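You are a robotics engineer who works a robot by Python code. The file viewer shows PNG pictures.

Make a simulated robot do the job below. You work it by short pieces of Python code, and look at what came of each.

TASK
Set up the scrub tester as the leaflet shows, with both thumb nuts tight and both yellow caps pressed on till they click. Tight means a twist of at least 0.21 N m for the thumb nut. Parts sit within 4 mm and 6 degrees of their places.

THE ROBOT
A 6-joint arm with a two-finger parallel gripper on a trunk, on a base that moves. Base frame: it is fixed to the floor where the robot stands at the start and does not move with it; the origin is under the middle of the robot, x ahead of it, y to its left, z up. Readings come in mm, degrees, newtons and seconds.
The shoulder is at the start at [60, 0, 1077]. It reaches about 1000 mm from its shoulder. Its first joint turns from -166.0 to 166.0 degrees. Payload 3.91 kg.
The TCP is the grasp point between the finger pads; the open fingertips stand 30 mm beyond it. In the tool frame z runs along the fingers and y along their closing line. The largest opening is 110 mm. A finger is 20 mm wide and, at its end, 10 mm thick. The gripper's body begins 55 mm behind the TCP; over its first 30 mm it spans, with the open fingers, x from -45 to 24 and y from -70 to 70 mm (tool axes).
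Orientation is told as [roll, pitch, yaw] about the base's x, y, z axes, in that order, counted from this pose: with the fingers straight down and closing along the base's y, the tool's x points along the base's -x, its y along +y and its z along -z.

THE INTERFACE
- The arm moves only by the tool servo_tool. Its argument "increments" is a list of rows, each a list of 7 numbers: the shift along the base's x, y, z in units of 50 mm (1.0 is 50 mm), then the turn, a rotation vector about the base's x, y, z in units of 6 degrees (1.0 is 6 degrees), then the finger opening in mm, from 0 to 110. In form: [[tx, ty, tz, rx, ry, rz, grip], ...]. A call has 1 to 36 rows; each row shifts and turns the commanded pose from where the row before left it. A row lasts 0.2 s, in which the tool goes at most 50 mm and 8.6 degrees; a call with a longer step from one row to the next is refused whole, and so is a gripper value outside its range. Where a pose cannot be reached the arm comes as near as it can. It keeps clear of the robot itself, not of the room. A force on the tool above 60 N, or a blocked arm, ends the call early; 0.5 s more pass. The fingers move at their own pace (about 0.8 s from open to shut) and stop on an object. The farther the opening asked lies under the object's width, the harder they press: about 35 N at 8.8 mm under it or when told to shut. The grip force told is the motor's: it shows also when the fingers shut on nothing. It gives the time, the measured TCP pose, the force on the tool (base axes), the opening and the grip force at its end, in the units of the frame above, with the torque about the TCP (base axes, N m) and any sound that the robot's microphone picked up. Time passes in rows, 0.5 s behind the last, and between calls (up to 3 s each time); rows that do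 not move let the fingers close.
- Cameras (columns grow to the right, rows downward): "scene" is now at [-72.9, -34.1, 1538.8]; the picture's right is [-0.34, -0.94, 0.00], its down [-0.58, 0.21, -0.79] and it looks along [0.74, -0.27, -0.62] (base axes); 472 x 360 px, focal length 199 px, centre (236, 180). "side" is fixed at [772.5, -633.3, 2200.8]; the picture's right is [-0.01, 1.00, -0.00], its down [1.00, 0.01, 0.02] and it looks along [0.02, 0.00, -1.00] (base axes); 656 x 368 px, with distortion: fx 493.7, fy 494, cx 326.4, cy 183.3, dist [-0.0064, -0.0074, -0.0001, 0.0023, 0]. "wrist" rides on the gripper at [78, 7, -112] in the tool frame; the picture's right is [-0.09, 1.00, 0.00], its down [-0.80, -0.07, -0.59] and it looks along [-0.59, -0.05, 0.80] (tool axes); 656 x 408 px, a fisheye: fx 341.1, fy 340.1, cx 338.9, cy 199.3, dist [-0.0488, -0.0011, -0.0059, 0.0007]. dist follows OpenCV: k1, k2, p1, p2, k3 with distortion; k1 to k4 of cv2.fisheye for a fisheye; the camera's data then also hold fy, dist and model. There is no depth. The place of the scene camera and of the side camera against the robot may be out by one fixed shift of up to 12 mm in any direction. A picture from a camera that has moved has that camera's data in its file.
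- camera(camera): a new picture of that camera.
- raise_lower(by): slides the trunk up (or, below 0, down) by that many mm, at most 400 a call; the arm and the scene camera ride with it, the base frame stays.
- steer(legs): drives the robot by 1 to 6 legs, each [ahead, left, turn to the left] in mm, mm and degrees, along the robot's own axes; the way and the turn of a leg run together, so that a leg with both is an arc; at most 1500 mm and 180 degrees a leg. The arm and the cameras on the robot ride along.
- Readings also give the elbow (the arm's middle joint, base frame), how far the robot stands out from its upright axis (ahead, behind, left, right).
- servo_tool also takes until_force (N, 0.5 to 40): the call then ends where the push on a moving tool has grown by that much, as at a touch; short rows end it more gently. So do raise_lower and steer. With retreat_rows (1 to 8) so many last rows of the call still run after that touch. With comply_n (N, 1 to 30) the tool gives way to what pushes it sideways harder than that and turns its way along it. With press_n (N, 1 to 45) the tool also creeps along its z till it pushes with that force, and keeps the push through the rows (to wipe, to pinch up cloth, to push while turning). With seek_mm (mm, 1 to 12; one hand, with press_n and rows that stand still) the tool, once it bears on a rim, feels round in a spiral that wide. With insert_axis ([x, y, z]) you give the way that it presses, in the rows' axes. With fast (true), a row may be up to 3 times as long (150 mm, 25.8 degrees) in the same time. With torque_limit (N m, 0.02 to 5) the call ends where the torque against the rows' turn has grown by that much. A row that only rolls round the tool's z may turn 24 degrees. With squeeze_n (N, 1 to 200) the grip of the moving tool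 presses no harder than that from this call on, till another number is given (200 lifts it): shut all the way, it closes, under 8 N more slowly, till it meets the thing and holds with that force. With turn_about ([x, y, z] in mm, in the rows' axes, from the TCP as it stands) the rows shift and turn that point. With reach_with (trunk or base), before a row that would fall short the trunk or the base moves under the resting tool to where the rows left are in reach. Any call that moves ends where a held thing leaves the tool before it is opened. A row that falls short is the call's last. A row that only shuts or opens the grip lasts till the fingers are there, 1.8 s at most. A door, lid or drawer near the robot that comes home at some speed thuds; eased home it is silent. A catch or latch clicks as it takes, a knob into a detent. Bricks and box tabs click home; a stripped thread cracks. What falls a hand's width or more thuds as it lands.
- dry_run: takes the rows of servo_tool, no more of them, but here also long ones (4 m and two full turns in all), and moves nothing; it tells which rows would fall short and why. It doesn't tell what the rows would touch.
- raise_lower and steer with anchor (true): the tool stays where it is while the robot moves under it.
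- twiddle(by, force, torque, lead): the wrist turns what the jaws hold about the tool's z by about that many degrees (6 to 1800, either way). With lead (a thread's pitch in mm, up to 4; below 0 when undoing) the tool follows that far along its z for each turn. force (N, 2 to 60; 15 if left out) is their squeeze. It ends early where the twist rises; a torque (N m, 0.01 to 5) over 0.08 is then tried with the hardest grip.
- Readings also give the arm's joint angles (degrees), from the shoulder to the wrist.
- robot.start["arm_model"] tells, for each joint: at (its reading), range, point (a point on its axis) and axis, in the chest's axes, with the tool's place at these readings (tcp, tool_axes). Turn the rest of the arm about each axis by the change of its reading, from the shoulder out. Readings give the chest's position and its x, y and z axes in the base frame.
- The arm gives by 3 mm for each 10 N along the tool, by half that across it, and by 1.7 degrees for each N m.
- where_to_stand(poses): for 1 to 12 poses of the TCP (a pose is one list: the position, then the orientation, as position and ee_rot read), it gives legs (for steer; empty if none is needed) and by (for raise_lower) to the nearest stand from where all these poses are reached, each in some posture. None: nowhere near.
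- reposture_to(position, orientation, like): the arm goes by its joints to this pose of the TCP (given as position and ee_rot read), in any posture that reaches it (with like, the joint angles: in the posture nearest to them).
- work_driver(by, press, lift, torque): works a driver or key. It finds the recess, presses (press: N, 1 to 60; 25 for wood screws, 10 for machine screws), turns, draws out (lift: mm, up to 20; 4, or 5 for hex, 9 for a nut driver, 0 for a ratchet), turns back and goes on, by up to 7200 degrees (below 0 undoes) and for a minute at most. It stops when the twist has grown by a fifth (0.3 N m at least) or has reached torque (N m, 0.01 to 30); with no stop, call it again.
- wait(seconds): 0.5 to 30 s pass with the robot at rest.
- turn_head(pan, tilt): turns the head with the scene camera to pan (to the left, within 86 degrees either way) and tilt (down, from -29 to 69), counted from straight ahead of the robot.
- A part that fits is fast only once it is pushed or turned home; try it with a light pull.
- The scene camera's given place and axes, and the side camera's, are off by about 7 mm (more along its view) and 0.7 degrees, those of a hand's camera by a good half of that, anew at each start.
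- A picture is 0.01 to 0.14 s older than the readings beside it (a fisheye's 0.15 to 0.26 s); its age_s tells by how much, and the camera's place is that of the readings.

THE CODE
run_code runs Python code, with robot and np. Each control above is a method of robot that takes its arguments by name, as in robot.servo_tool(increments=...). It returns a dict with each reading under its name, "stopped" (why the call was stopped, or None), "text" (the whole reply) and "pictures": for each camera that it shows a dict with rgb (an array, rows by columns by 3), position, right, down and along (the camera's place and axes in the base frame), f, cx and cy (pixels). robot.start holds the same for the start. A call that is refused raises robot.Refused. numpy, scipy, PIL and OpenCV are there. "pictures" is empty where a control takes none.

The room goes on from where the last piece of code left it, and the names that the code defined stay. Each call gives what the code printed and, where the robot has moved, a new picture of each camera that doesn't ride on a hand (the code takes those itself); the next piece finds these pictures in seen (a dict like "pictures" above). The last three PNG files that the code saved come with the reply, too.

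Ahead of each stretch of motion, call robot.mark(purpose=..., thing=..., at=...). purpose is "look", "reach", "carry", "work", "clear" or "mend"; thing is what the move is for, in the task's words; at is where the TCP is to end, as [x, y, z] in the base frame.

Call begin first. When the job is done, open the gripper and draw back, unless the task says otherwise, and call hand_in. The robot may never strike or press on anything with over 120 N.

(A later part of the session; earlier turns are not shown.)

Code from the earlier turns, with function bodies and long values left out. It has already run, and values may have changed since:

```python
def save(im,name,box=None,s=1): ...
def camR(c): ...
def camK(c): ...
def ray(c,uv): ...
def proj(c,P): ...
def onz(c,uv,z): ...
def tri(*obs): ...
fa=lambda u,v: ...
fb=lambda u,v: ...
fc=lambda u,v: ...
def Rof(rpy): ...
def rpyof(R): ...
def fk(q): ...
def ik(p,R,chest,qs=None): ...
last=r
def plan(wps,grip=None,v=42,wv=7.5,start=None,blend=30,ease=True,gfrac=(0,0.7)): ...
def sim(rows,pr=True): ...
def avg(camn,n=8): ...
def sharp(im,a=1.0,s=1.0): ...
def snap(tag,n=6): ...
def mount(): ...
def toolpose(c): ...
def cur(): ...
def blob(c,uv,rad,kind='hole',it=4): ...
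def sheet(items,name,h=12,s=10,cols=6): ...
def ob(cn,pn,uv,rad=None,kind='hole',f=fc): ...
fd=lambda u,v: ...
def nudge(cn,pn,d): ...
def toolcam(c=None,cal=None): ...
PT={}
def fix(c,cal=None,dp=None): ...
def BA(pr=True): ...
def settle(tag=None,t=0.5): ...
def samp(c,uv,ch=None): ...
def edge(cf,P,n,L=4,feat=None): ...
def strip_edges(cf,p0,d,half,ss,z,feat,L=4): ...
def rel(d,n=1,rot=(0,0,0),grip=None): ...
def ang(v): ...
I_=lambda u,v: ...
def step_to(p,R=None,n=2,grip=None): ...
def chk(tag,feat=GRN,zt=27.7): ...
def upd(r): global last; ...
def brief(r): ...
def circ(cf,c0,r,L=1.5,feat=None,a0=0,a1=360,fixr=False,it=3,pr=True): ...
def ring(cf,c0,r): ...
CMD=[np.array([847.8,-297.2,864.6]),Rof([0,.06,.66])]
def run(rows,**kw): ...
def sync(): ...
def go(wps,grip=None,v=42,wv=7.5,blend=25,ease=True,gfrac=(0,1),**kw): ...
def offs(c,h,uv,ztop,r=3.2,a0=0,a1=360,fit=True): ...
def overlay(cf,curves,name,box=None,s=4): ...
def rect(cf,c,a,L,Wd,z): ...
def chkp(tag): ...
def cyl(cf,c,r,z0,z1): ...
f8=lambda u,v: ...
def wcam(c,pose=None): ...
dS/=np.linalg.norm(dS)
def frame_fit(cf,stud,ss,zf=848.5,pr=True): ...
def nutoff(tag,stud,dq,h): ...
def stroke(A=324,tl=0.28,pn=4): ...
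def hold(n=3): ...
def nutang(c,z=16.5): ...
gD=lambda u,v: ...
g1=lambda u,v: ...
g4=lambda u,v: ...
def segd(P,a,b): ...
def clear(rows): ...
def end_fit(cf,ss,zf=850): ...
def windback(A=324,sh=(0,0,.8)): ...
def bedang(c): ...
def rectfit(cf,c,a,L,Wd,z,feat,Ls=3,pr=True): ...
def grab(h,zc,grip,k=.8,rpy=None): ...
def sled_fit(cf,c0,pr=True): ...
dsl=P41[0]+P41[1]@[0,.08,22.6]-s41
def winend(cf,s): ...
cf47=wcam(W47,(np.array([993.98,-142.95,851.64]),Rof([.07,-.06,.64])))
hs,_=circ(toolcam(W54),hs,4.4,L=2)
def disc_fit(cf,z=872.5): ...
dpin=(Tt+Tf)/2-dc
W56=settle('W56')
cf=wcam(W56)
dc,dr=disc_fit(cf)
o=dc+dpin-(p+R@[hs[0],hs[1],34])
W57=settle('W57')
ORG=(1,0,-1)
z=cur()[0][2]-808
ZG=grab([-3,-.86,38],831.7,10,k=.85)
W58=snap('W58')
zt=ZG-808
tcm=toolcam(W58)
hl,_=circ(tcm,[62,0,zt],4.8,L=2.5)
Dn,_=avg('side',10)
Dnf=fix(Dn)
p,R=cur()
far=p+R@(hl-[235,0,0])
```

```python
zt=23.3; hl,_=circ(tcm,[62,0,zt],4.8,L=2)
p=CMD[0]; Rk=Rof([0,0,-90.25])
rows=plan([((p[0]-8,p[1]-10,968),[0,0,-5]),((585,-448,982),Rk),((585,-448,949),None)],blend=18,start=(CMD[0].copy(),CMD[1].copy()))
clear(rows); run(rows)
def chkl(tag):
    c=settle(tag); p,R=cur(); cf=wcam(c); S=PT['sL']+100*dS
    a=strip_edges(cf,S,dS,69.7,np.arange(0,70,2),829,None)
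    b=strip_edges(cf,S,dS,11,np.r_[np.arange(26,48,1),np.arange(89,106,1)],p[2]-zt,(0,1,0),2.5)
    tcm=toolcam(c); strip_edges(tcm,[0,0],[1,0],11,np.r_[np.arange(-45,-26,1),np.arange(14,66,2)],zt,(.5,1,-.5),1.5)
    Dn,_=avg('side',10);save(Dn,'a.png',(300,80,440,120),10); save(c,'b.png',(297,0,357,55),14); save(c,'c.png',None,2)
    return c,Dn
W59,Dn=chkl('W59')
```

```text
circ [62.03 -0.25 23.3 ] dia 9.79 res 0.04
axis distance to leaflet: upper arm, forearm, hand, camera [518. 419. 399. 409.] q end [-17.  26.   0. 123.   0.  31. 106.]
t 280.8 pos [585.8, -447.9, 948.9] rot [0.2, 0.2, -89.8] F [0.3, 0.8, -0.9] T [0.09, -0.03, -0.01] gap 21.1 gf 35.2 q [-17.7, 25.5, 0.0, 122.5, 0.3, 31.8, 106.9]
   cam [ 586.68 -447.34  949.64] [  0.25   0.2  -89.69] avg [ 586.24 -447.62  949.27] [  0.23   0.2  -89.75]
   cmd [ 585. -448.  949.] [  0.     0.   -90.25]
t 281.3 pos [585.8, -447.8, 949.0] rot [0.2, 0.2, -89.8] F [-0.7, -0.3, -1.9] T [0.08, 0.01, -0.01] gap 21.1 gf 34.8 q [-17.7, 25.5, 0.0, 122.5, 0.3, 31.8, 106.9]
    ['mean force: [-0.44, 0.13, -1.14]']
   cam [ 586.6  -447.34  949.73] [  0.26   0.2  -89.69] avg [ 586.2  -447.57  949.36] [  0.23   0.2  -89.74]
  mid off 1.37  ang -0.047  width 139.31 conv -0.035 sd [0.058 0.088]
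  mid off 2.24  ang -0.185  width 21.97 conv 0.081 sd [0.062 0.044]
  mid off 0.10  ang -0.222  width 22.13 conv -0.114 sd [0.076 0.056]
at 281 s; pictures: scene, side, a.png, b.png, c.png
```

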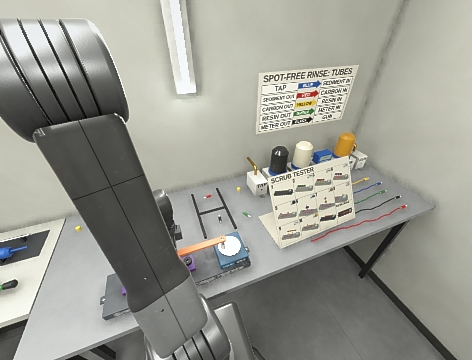

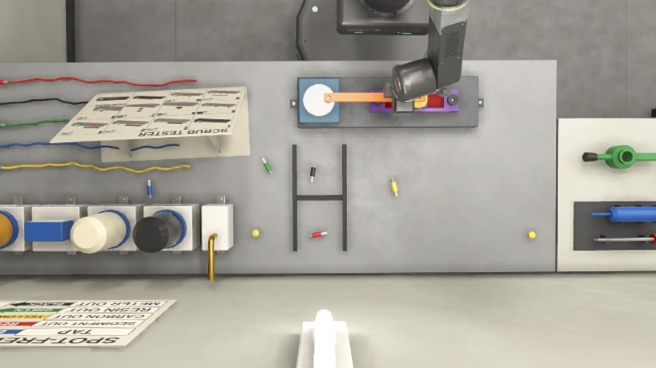

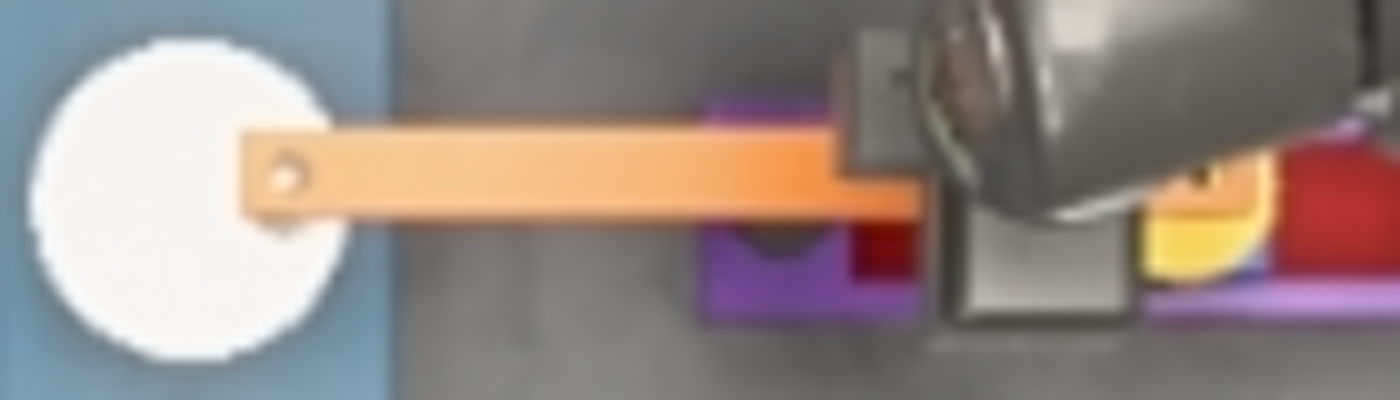

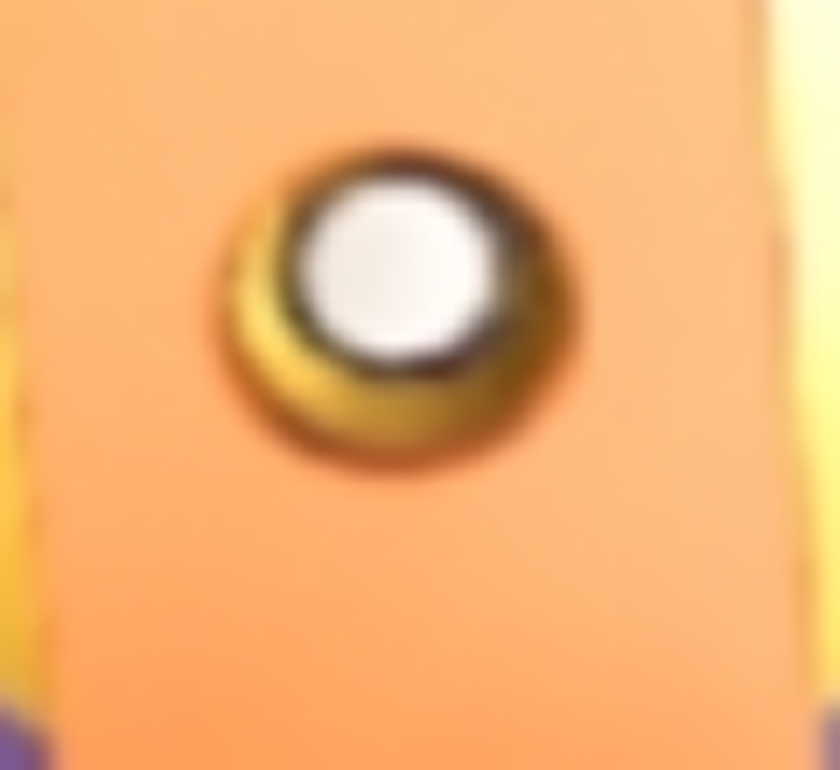

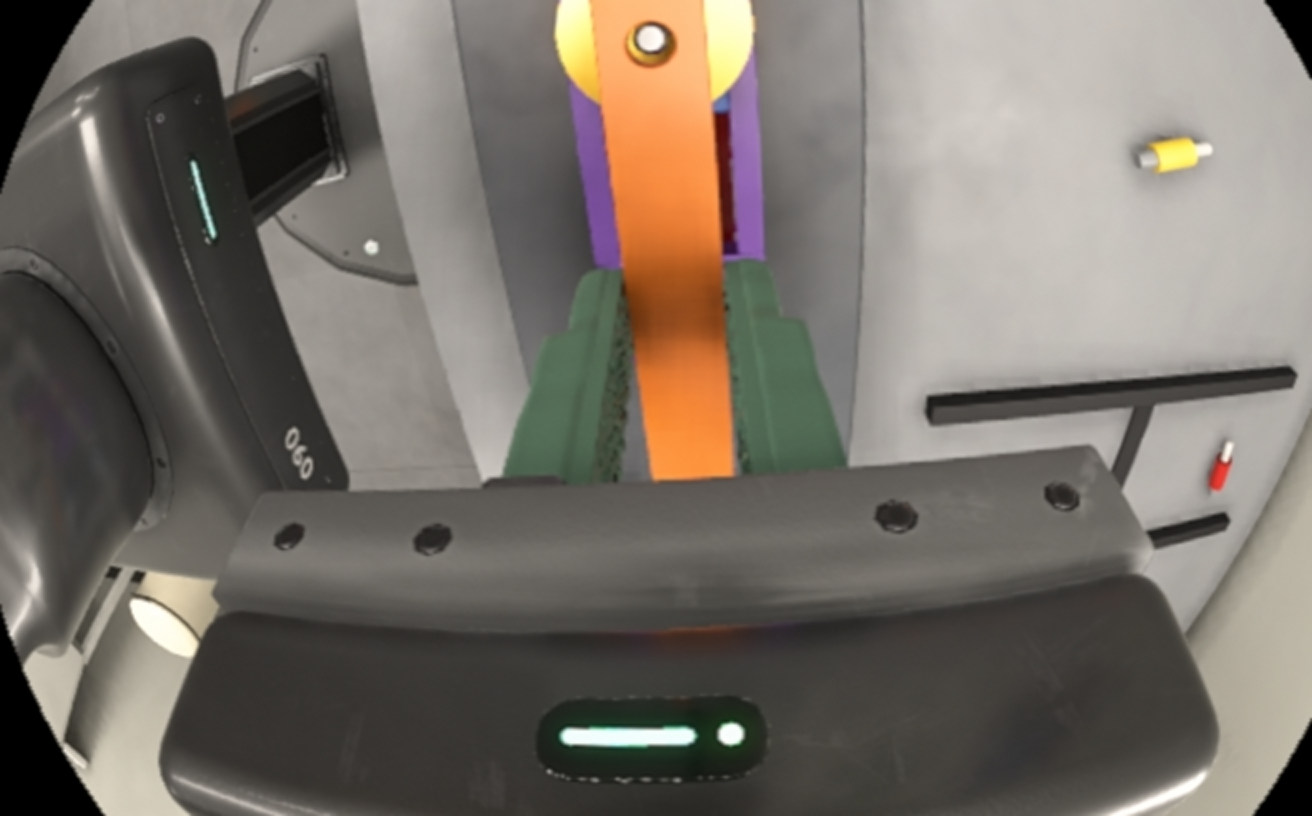

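```python
o=offs(W59,hl,(297+397.5/14-.5,269.5/14-.5),912.8,r=3)
def farhole(Dn):
    Dnf=fix(Dn); p,R=cur(); far=p+R@np.array([-173,.8,zt])
    e=strip_edges(Dnf,[586.4,-622.5],dS,11,np.arange(-110,-35,2),far[2],(1,0,0),5)
    E,st=edge(Dnf,np.array([[x,far[1]-12.5,far[2]] for x in np.arange(580,594,1.)]),np.array([0,1.,0]),4,(0,0,1))
    print('far by arm',far.round(2),'by D',onz(Dnf,blob(Dn,proj(Dnf,far),3,'hole'),far[2]).round(2),'end',np.median(E[:,1]).round(2)); circ(Dnf,[586.5,-648,872],42.4,L=4,a0=130,a1=410)
farhole(Dn)
E,st=edge(cf47,np.array([[952.5,y,808] for y in np.arange(-232,-218,1.)]),np.array([1.,0,0]),3,ORG); print('hole to end',np.median(E[:,0])-940.03)
```

```text
circ [ 585.46 -385.47  912.8 ] dia 5.64 res 0.02
  target [ 585.46 -385.47  912.8 ] shift [ -0.31  -0.01 -13.48]
  mid off 0.45  ang -0.184  width 22.99 conv 0.044 sd [0.041 0.08 ]
far by arm [ 587.87 -620.48  925.47] by D [ 587.08 -622.09  925.47] end -634.49
  circ [ 586.65 -647.53  872.  ] dia 84.93 res 0.17
hole to end 13.095827695818116
at 281 s; pictures: none, as the robot has not moved
```

```python
r=run(rel([-.35,-.35,-2.5],1,(-.1,0,0))+rel([0,0,-10],5)+rel([0,0,-9],3)+rel([0,0,-7.5],5),until_force=4.5)
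W60,Dn=chkl('W60'); farhole(Dn); circ(toolcam(W60),hl,4.8,L=1,a0=-80,a1=80,fixr=True)
```

```text
t 284.6 pos [583.5, -448.2, 922.6] rot [0.0, -0.2, -89.6] F [1.4, -0.5, -1.2] T [0.09, -0.01, 0.03] gap 21.1 gf 35.0 q [-18.0, 30.2, 0.0, 123.7, -0.4, 26.1, 107.7]
    ["stopped in row 14: the force on the tool changed by as much as was asked; the commanded pose now lies on the row's line, as far along as the tool got"]
   cam [ 584.53 -448.03  923.28] [  0.09  -0.2  -89.56] avg [ 584.01 -448.12  922.94] [  0.04  -0.2  -89.58]
   cmd [ 584.65 -448.35  922.94] [  0.    -0.1  -90.25]
t 285.1 pos [583.5, -448.1, 922.6] rot [0.0, -0.2, -89.6] F [1.0, -1.0, -1.0] T [0.08, 0.01, 0.02] gap 21.1 gf 35.4 q [-18.0, 30.2, 0.0, 123.7, -0.4, 26.1, 107.7]
    ['mean force: [1.5, -0.33, -1.34]']
   cam [ 584.43 -448.03  923.28] [  0.09  -0.2  -89.56] avg [ 583.97 -448.07  922.94] [  0.04  -0.2  -89.58]
  mid off 0.54  ang -0.008  width 138.95 conv 0.107 sd [0.061 0.064]
  mid off -0.13  ang 0.097  width 21.65 conv 0.598 sd [0.072 0.349]
  mid off 0.09  ang -0.198  width 22.14 conv -0.034 sd [0.058 0.047]
  mid off -0.45  ang -0.099  width 22.39 conv 0.123 sd [0.024 0.102]
far by arm [ 586.05 -621.14  900.24] by D [ 584.97 -621.87  900.24] end -634.36
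  circ [ 586.65 -647.53  872.  ] dia 84.94 res 0.16
  circ [62.34 -0.03 23.3 ] dia 9.60 res 0.06
at 285 s; pictures: scene, side, a.png, b.png, c.png
```

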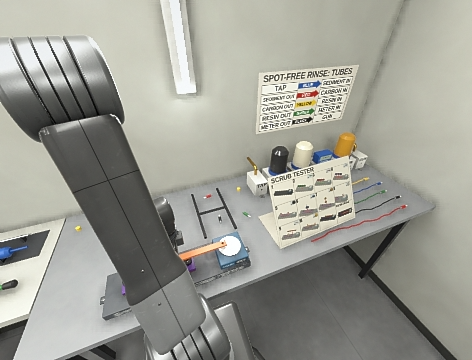

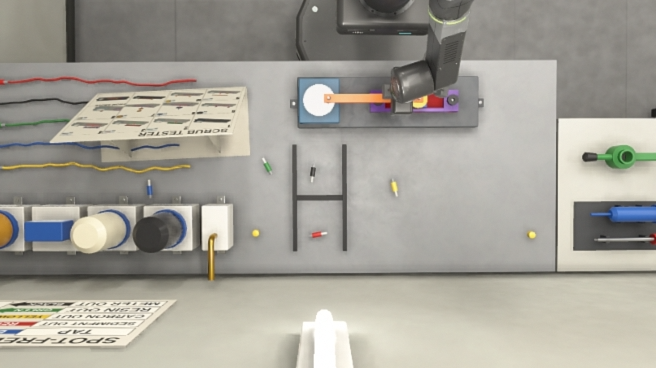

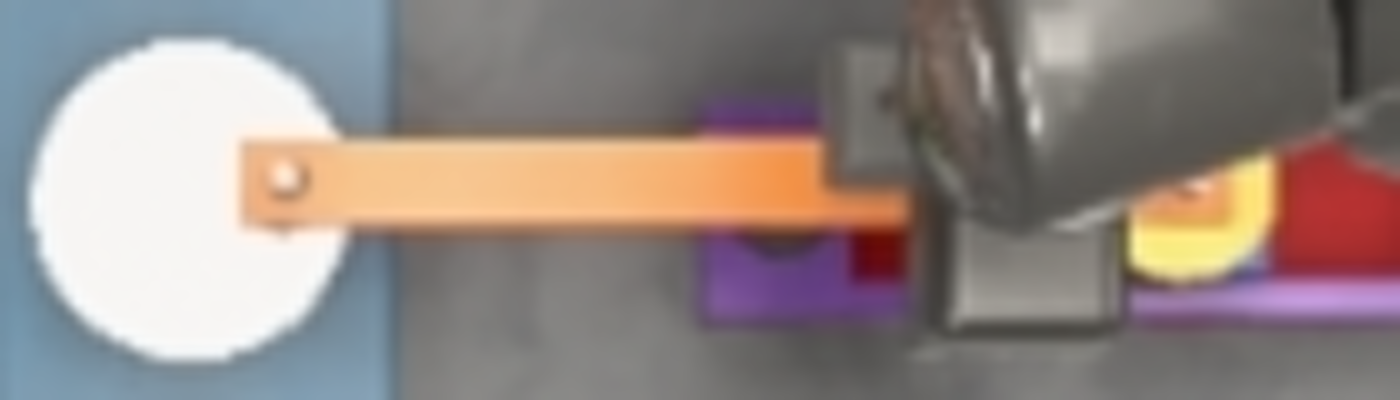

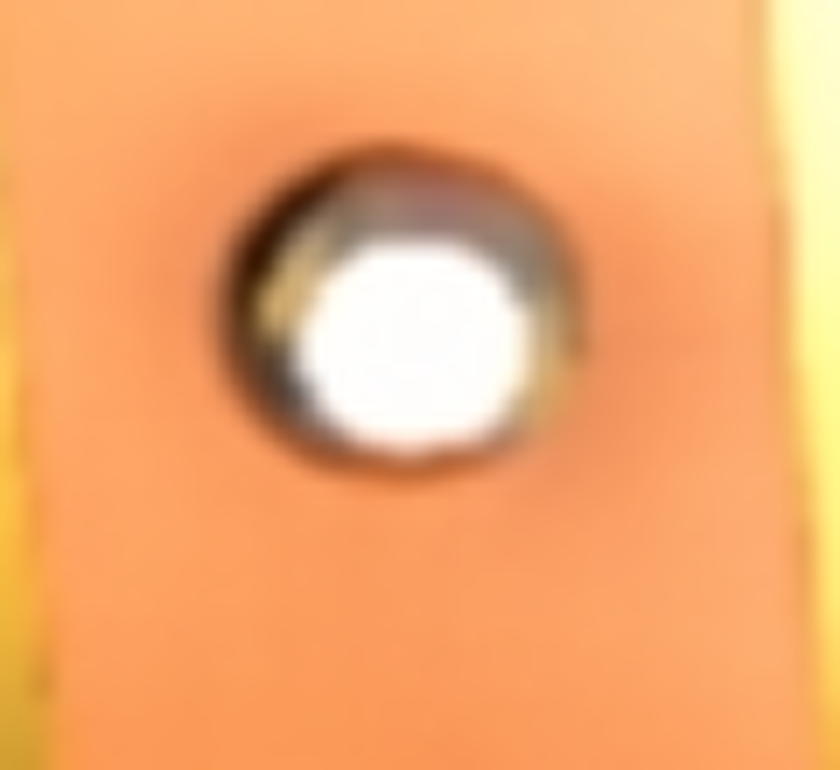

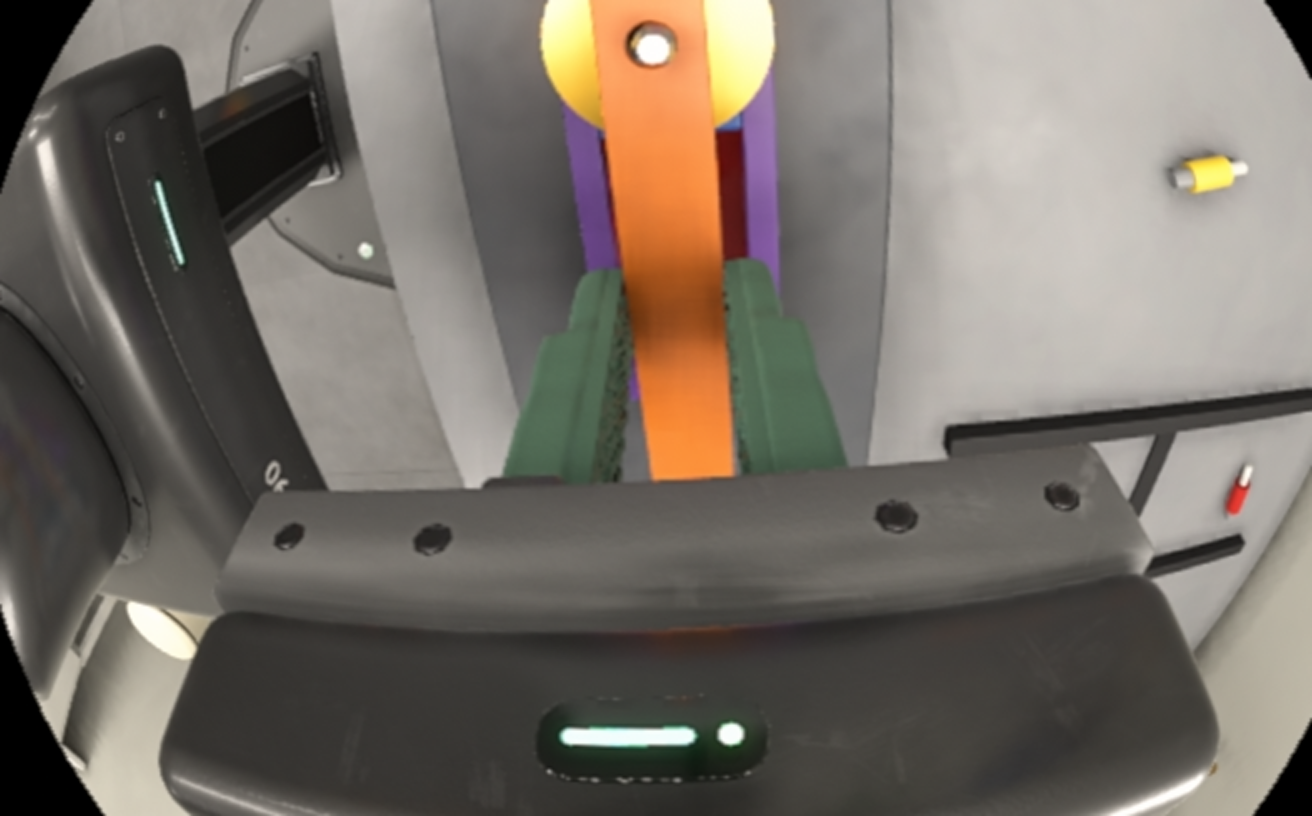

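```python
YEL=(.5,.5,-1)
k1,_=circ(cf47,onz(cf47,fc(1058,128),816),9,L=1.5); 
p=CMD[0]
rows=plan([((p[0],p[1],970),None),((690,-335,962),[0,0,-60]),((k1[0],k1[1],890),[0,0,0]),((k1[0],k1[1],852),None)],start=(CMD[0].copy(),CMD[1].copy()),blend=18,grip=36)
print(robot.dry_run(increments=rows+rel([0,0,-20],1))['text']); o_=sim(rows+rel([0,0,-20],1),False); print([(a[0].round().tolist(),a[2][3].round(1)) for a in o_[-6:]])
print(last['chest position'])
```

```text
circ [951.17 -46.3  816.  ] dia 18.09 res 0.04
every row is in reach
[([891.0, -111.0, 906.0], np.float64(43.0)), ([919.0, -81.0, 899.0], np.float64(29.7)), ([945.0, -52.0, 889.0], np.float64(11.7)), ([950.0, -46.0, 867.0], np.float64(6.4)), ([950.0, -46.0, 852.0], np.float64(6.2)), ([950.0, -46.0, 832.0], np.float64(5.6))]
[231.2, -472.7, 1077.6]
at 285 s; pictures: scene, side
```

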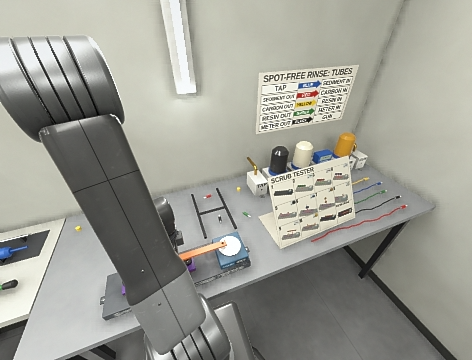

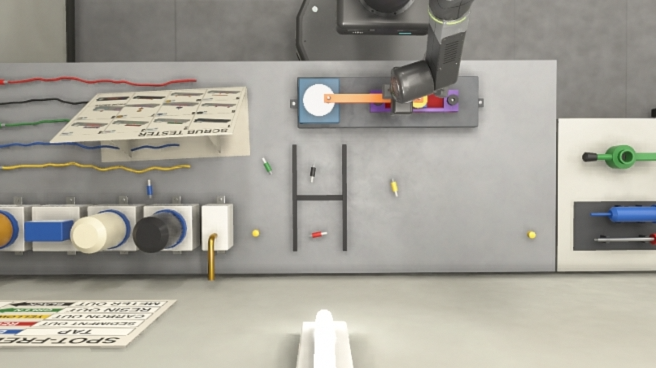

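```python
rows=plan([((p[0],p[1],975),None),((690,-335,965),None),((k1[0]-1,k1[1]-.5,890),[0,0,-89.9]),((k1[0],k1[1],852),None)],start=(CMD[0].copy(),CMD[1].copy()),blend=18,grip=36)
d=robot.dry_run(increments=rows+rel([0,0,-20],1))['text']; print(d); assert 'every row' in d
robot.mark(purpose='clear',thing='orange link',at=[585,-448,965])
run(rel([0,0,0],1,grip=36))
robot.mark(purpose='reach',thing='yellow cap',at=[951,-46,834])
run(rows)
W61=settle('W61'); save(W61,'a.png',(270,80,410,200),8)
tcm=toolcam(W61); z=cur()[0][2]-816; h,_=circ(tcm,[0,0,z],9,L=3.5,a0=95,a1=265,fixr=True); circ(tcm,h,9,L=1)
Dn,_=avg('side',10);save(Dn,'b.png',(290,70,470,135),8); DL=Dn
```

```text
every row is in reach
t 285.9 pos [582.8, -448.5, 923.9] rot [0.0, -0.2, -89.6] F [0.0, -0.4, 0.6] T [0.01, -0.05, 0.01] gap 36.1 gf 0.0 q [-18.0, 30.3, 0.0, 123.8, -0.4, 26.0, 107.6]
    ['mean force: [0.6, 0.22, -0.22]']
   cam [ 584.07 -447.53  923.08] [  0.04  -0.19 -89.6 ] avg [ 583.44 -448.01  923.49] [  0.02  -0.2  -89.6 ]
   cmd [ 584.65 -448.35  922.94] [  0.    -0.1  -90.25]
t 290.4 pos [951.7, -46.7, 851.5] rot [-0.2, -0.2, -89.1] F [0.6, 0.2, 0.1] T [0.02, -0.02, -0.01] gap 36.1 gf 0.1 q [-37.8, 88.3, 0.0, 6.7, 0.1, 85.1, 126.6]
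   cam [951.64 -46.21 851.67] [ -0.16   0.05 -89.11] avg [951.67 -46.46 851.59] [ -0.18  -0.08 -89.11]
   cmd [951.17 -46.3  852.  ] [  0.    0.  -89.9]
t 290.9 pos [951.8, -46.6, 851.6] rot [-0.2, -0.2, -89.1] F [0.6, 0.0, -0.5] T [0.0, -0.01, 0.0] gap 36.1 gf 0.1 q [-37.8, 88.3, 0.0, 6.6, 0.1, 85.1, 126.6]
    ['mean force: [-0.18, 0.19, 0.16]']
   cam [951.75 -46.2  851.66] [ -0.16   0.05 -89.11] avg [951.77 -46.4  851.63] [ -0.18  -0.07 -89.1 ]
  circ [ 1.64  0.92 35.63] dia 18.00 res 0.04
  circ [ 1.57  0.88 35.63] dia 17.91 res 0.05
at 291 s; pictures: scene, side, a.png, b.png
```

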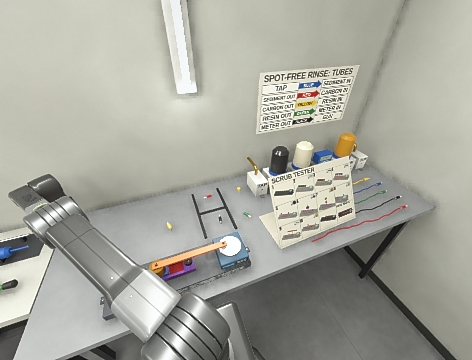

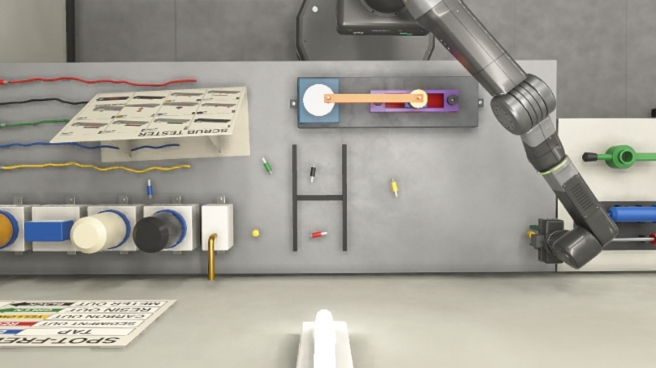

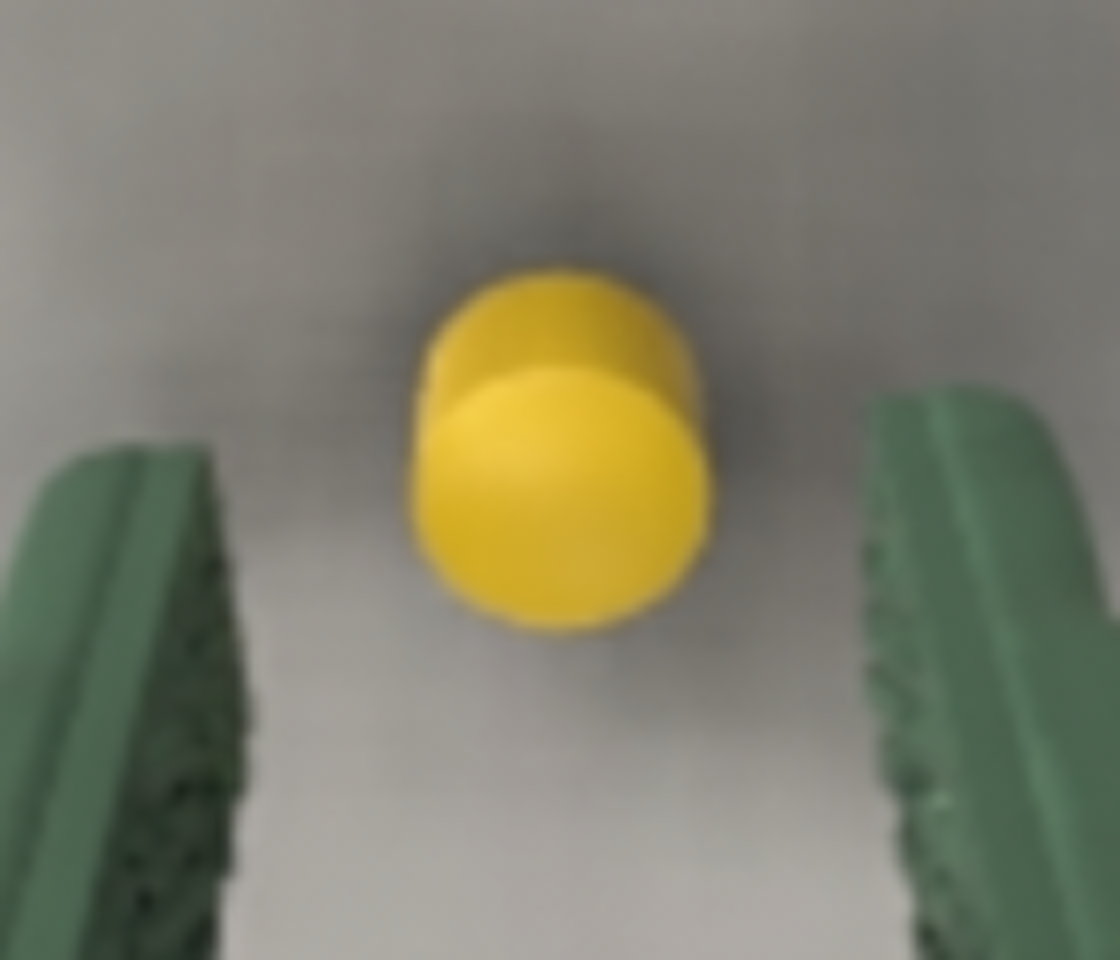

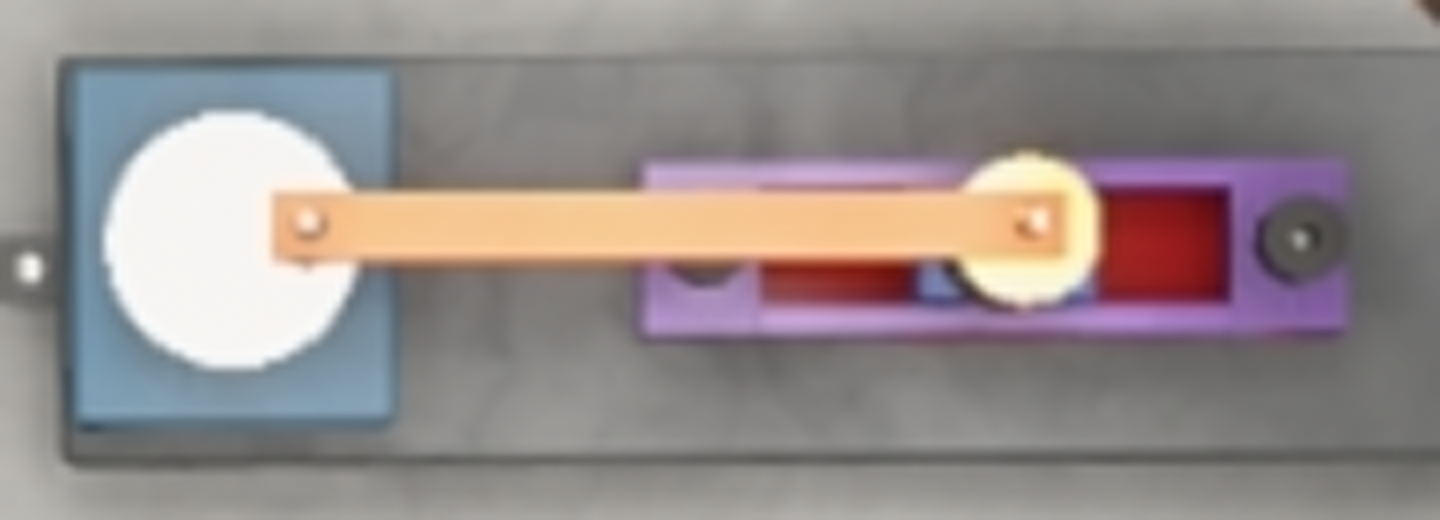

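```python
ZG=grab(h,833.5,6,k=.7)
robot.mark(purpose='carry',thing='yellow cap',at=[584,-386,944])
W62=snap('W62',3); hk,_=circ(toolcam(W62),[0,0,ZG-816],9,L=2.2,fixr=True)
p=CMD[0]; tg=np.array([584.3,-385.7,0])-CMD[1]@hk
rows=plan([((p[0]-4,p[1]-3,880),None),((680,-300,985),None),((tg[0],tg[1],1000),None),((tg[0],tg[1],978),None)],blend=18,start=(CMD[0].copy(),CMD[1].copy()))
run(rows)
W63=settle('W63'); save(W63,'a.png',(240,40,440,220),6); hk,_=circ(toolcam(W63),hk,9,L=1.5,fixr=True)
cf=wcam(W63); SP=np.array([583.7,-386,912.5]); print(proj(cf,SP).round())
sheet([(cf,proj(cf,SP).round(),'pin',[ring(cf,SP,3),ring(cf,SP-[0,0,12.5],4)]),(cf,proj(cf,SP).round(),'')],'b.png',h=24,s=12,cols=2)
```

```text
t 291.8 pos [952.7, -46.2, 835.2] rot [-0.2, -0.2, -89.1] F [0.1, 0.1, 1.0] T [0.01, 0.04, -0.02] gap 36.1 gf 0.0 q [-37.8, 90.2, 0.0, 5.3, 0.1, 84.6, 126.6]
   cam [953.15 -46.13 834.13] [ -0.13  -0.07 -89.22] avg [952.92 -46.16 834.67] [ -0.17  -0.14 -89.16]
   cmd [951.72 -45.18 833.87] [  0.    0.  -89.9]
t 292.5 pos [951.6, -44.5, 833.1] rot [-0.2, -0.2, -89.1] F [0.6, -1.2, -0.1] T [-0.03, 0.01, -0.02] gap 16.9 gf 35.0 q [-37.8, 90.4, 0.0, 4.8, 0.0, 84.9, 126.6]
    ['mean force: [-0.38, 0.01, 0.05]']
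   cam [952.48 -45.61 834.1 ] [ -0.26  -0.11 -89.16] avg [952.04 -45.05 833.6 ] [ -0.23  -0.16 -89.13]
   cmd [951.72 -45.18 833.87] [  0.    0.  -89.9]
  circ [ 0.88  0.01 17.6 ] dia 18.00 res 0.15
t 296.8 pos [585.9, -387.0, 978.2] rot [-0.2, -0.2, -89.1] F [-0.8, 0.1, -0.9] T [0.0, 0.0, 0.01] gap 16.9 gf 35.2 q [-28.8, 22.0, 0.0, 119.1, 0.0, 39.0, 117.5]
   cam [ 585.26 -386.26  977.06] [ -0.23  -0.08 -89.15] avg [ 585.58 -386.63  977.63] [ -0.21  -0.14 -89.12]
   cmd [ 584.29 -386.58  978.  ] [  0.    0.  -89.9]
t 297.3 pos [585.8, -387.1, 978.3] rot [-0.2, -0.2, -89.1] F [-1.5, 0.0, 0.1] T [0.0, -0.02, -0.01] gap 16.9 gf 35.2 q [-28.8, 22.0, 0.0, 119.1, 0.0, 39.0, 117.5]
    ['mean force: [0.28, 0.01, 0.28]']
   cam [ 585.11 -386.33  977.15] [ -0.21  -0.07 -89.14] avg [ 585.45 -386.72  977.72] [ -0.21  -0.13 -89.12]
  circ [ 1.02  0.04 17.6 ] dia 18.00 res 0.23
[335. 120.]
at 297 s; pictures: scene, side, a.png, b.png
```

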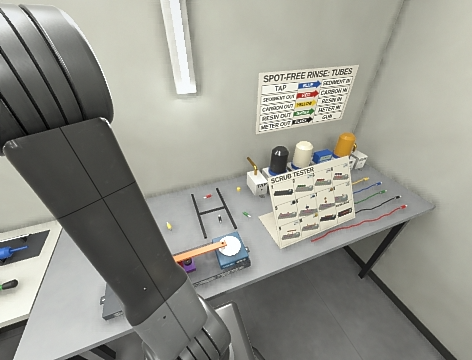

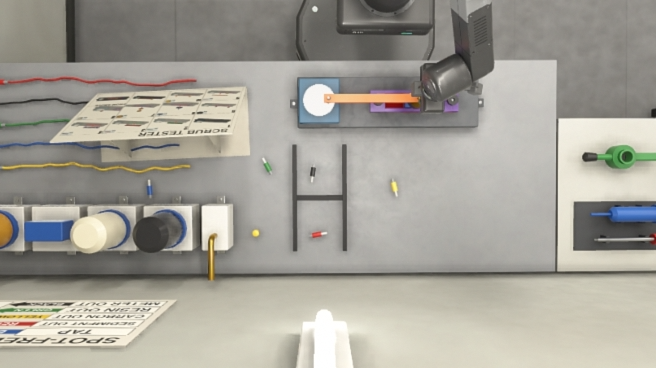

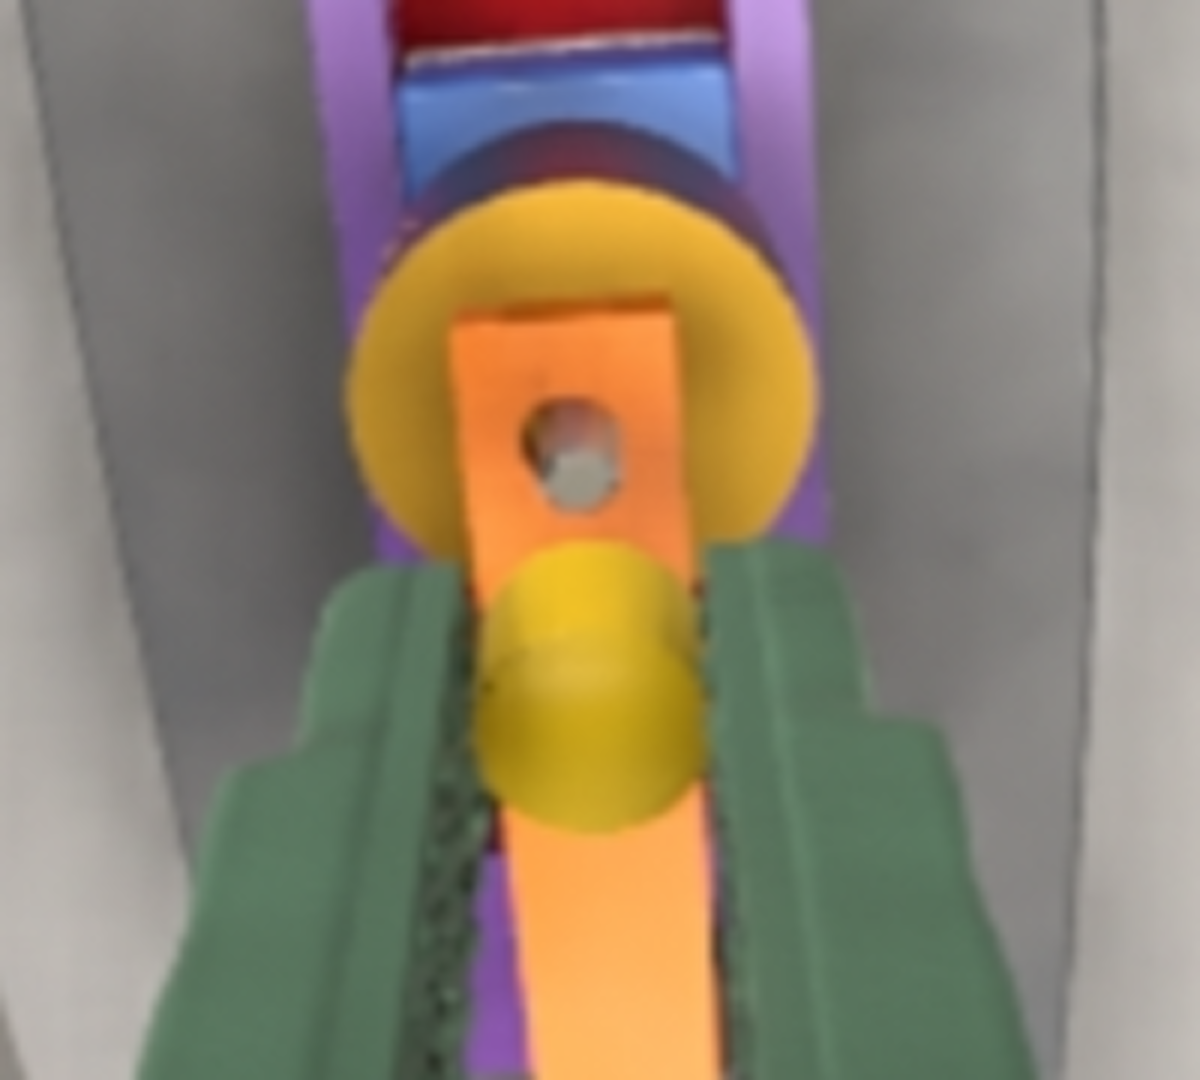

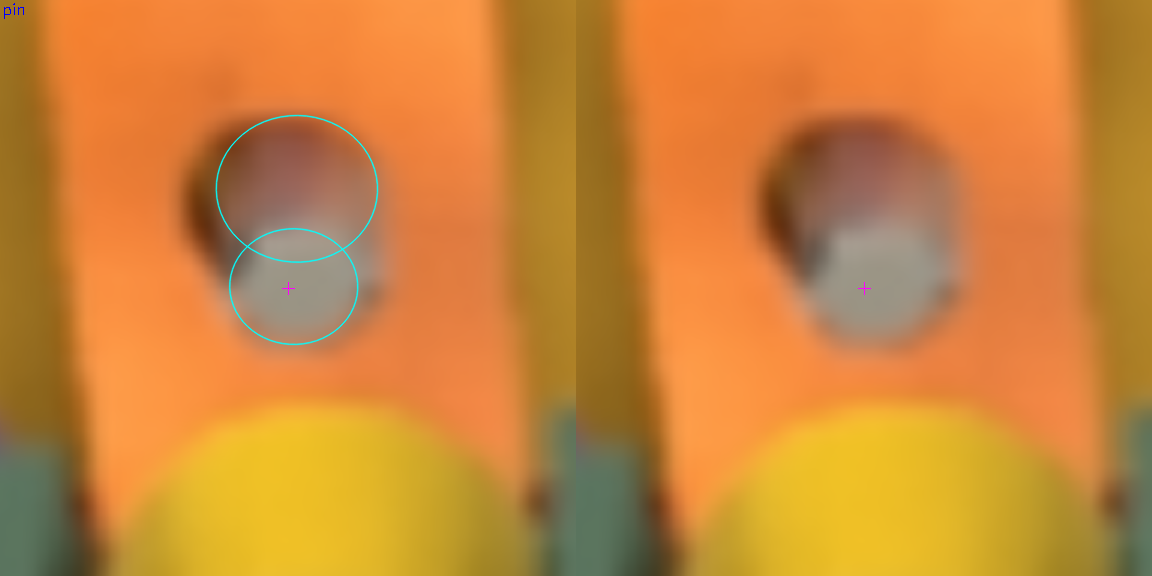

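```python
def capinhand(c,zg):
    t=toolcam(c); a,_=circ(t,[.5,0,zg-16],9,L=1.6,feat=(-.3,1,-.7),a0=120,a1=240,fixr=True); b,_=circ(t,[.5,0,zg],9,L=1.6,feat=(-.3,1,-.7),a0=-55,a1=55,fixr=True); return (a+b)/2
hk=capinhand(W63,ZG-800); hk[2]=ZG-800
def wfit(cf): return circ(cf,[584,-385.5,892],24,L=2,feat=(1,1,-1),a0=5,a1=175,fixr=True)[0]
wc_=wfit(cf); T=onz(cf,(336,119.9),912.3); dq=T-wc_; p,R=cur(); o=T-(p+R@hk); print(dq,o)
go([((CMD[0][0]+.7*o[0],CMD[0][1]+.7*o[1],949),None)],v=20)
W64=settle('W64'); cf=wcam(W64); p,R=cur(); o=wfit(cf)+dq-(p+R@hk); print(o); print(sled_fit(cf,[583.6,-386])+dsl-(p+R@hk))
save(W64,'a.png',(240,40,440,220),6)
```

```text
circ [ 1.07 -0.04 17.6 ] dia 18.00 res 0.07
  circ [ 0.08  0.09 33.6 ] dia 18.00 res 0.09
  circ [ 584.09 -385.75  892.  ] dia 48.00 res 0.04
[-0.087 -0.378 20.3  ] [ -1.342   0.093 -31.823]
t 298.1 pos [583.6, -386.0, 947.9] rot [-0.2, -0.2, -89.1] F [0.0, 0.7, -0.1] T [0.0, -0.01, 0.01] gap 16.9 gf 34.8 q [-28.7, 26.7, 0.0, 120.7, 0.0, 32.8, 117.5]
   cam [ 584.87 -386.95  949.07] [ -0.33  -0.08 -89.14] avg [ 584.24 -386.48  948.49] [ -0.26  -0.14 -89.12]
   cmd [ 583.35 -386.52  949.  ] [  0.    0.  -89.9]
t 298.6 pos [583.4, -386.1, 948.3] rot [-0.2, -0.2, -89.1] F [0.5, 0.3, 0.6] T [0.01, -0.02, -0.03] gap 16.9 gf 34.6 q [-28.7, 26.6, 0.0, 120.7, 0.0, 32.8, 117.5]
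    ['mean force: [-0.07, -0.33, -0.36]']
   cam [ 584.66 -387.01  949.53] [ -0.28  -0.07 -89.14] avg [ 584.03 -386.56  948.92] [ -0.24  -0.13 -89.12]
  circ [ 583.93 -384.51  892.  ] dia 48.00 res 0.04
[-0.06   1.17  -3.017]
  sled [ 583.63 -386.22  859.  ] w 37.54 frame w 58.09 frame-sled -0.19 topedge-pad -0.84
[ -0.205   0.803 -56.167]
at 299 s; pictures: scene, side, a.png
```

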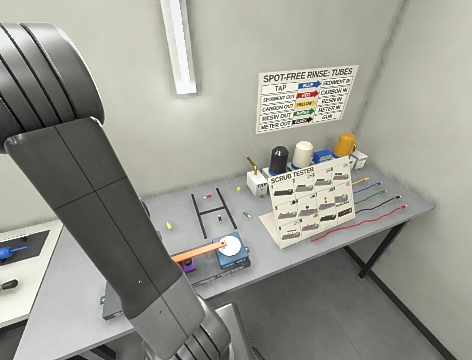

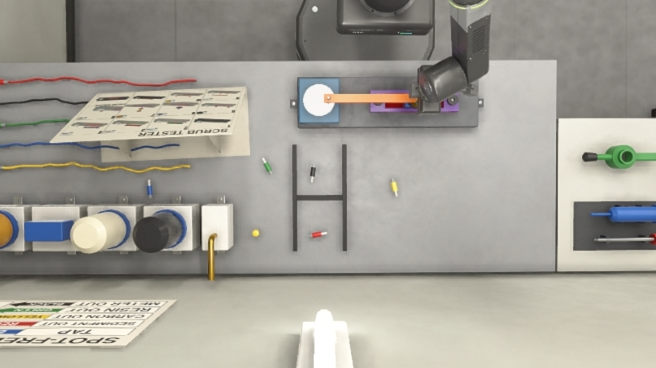

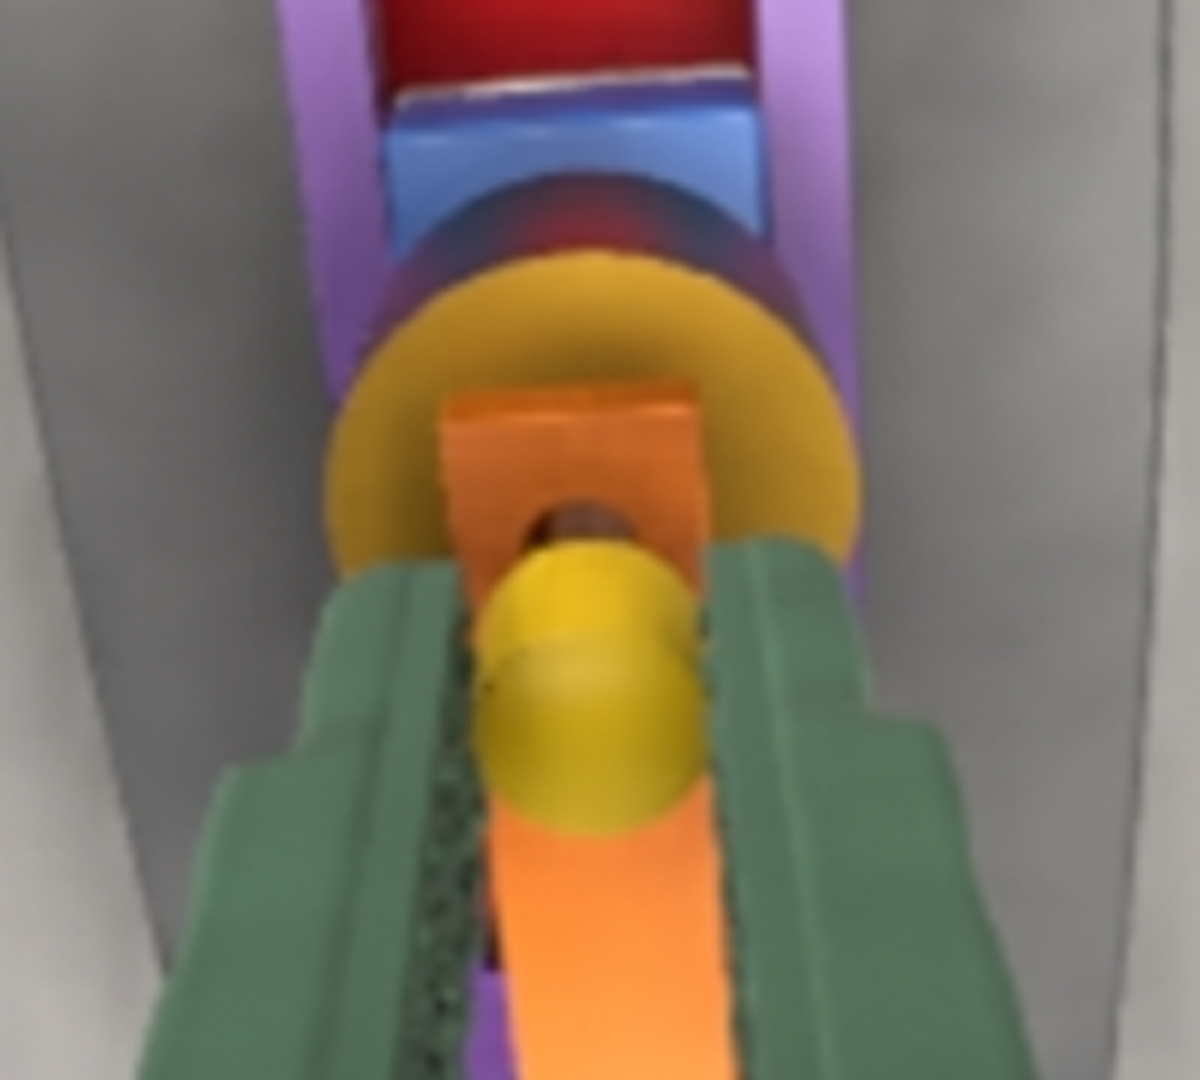

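```python
r=run(rel([0,.8,-.8],1)+rel([0,0,-15],12),until_force=4)
W65=settle('W65'); cf=wcam(W65); p,R=cur(); o=wfit(cf)+dq-(p+R@hk); print(o); capinhand(W65,ZG-800)
save(W65,'a.png',(240,40,440,220),6)
```

```text
t 301.9 pos [584.1, -385.8, 935.6] rot [-0.2, -0.1, -89.1] F [1.1, 1.2, 2.1] T [0.05, 0.01, 0.01] gap 16.9 gf 35.2 q [-28.9, 28.8, 0.0, 121.3, 0.1, 30.1, 117.6]
    ["stopped in row 13: the force on the tool changed by as much as was asked; the commanded pose now lies on the row's line, as far along as the tool got"]
   cam [ 583.36 -385.6   935.95] [ -0.19  -0.01 -89.19] avg [ 583.73 -385.7   935.77] [ -0.2   -0.06 -89.14]
   cmd [ 583.35 -385.72  935.77] [  0.    0.  -89.9]
t 302.4 pos [584.6, -385.3, 937.1] rot [-0.1, -0.2, -89.1] F [0.6, 0.0, 1.9] T [-0.01, -0.03, 0.01] gap 16.9 gf 34.7 q [-29.1, 28.8, 0.0, 121.3, -0.1, 30.1, 117.9]
    ['mean force: [0.89, 0.15, 2.05]']
   cam [ 584.12 -385.87  936.94] [ -0.1   -0.09 -89.  ] avg [ 584.36 -385.58  937.02] [ -0.1   -0.15 -89.05]
  circ [ 585.09 -385.43  892.  ] dia 48.00 res 0.05
[ 0.69  -0.718  8.879]
  circ [ 0.95  0.07 17.6 ] dia 18.00 res 0.04
  circ [ 0.22  0.12 33.6 ] dia 18.00 res 0.03
at 302 s; pictures: scene, side, a.png
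```

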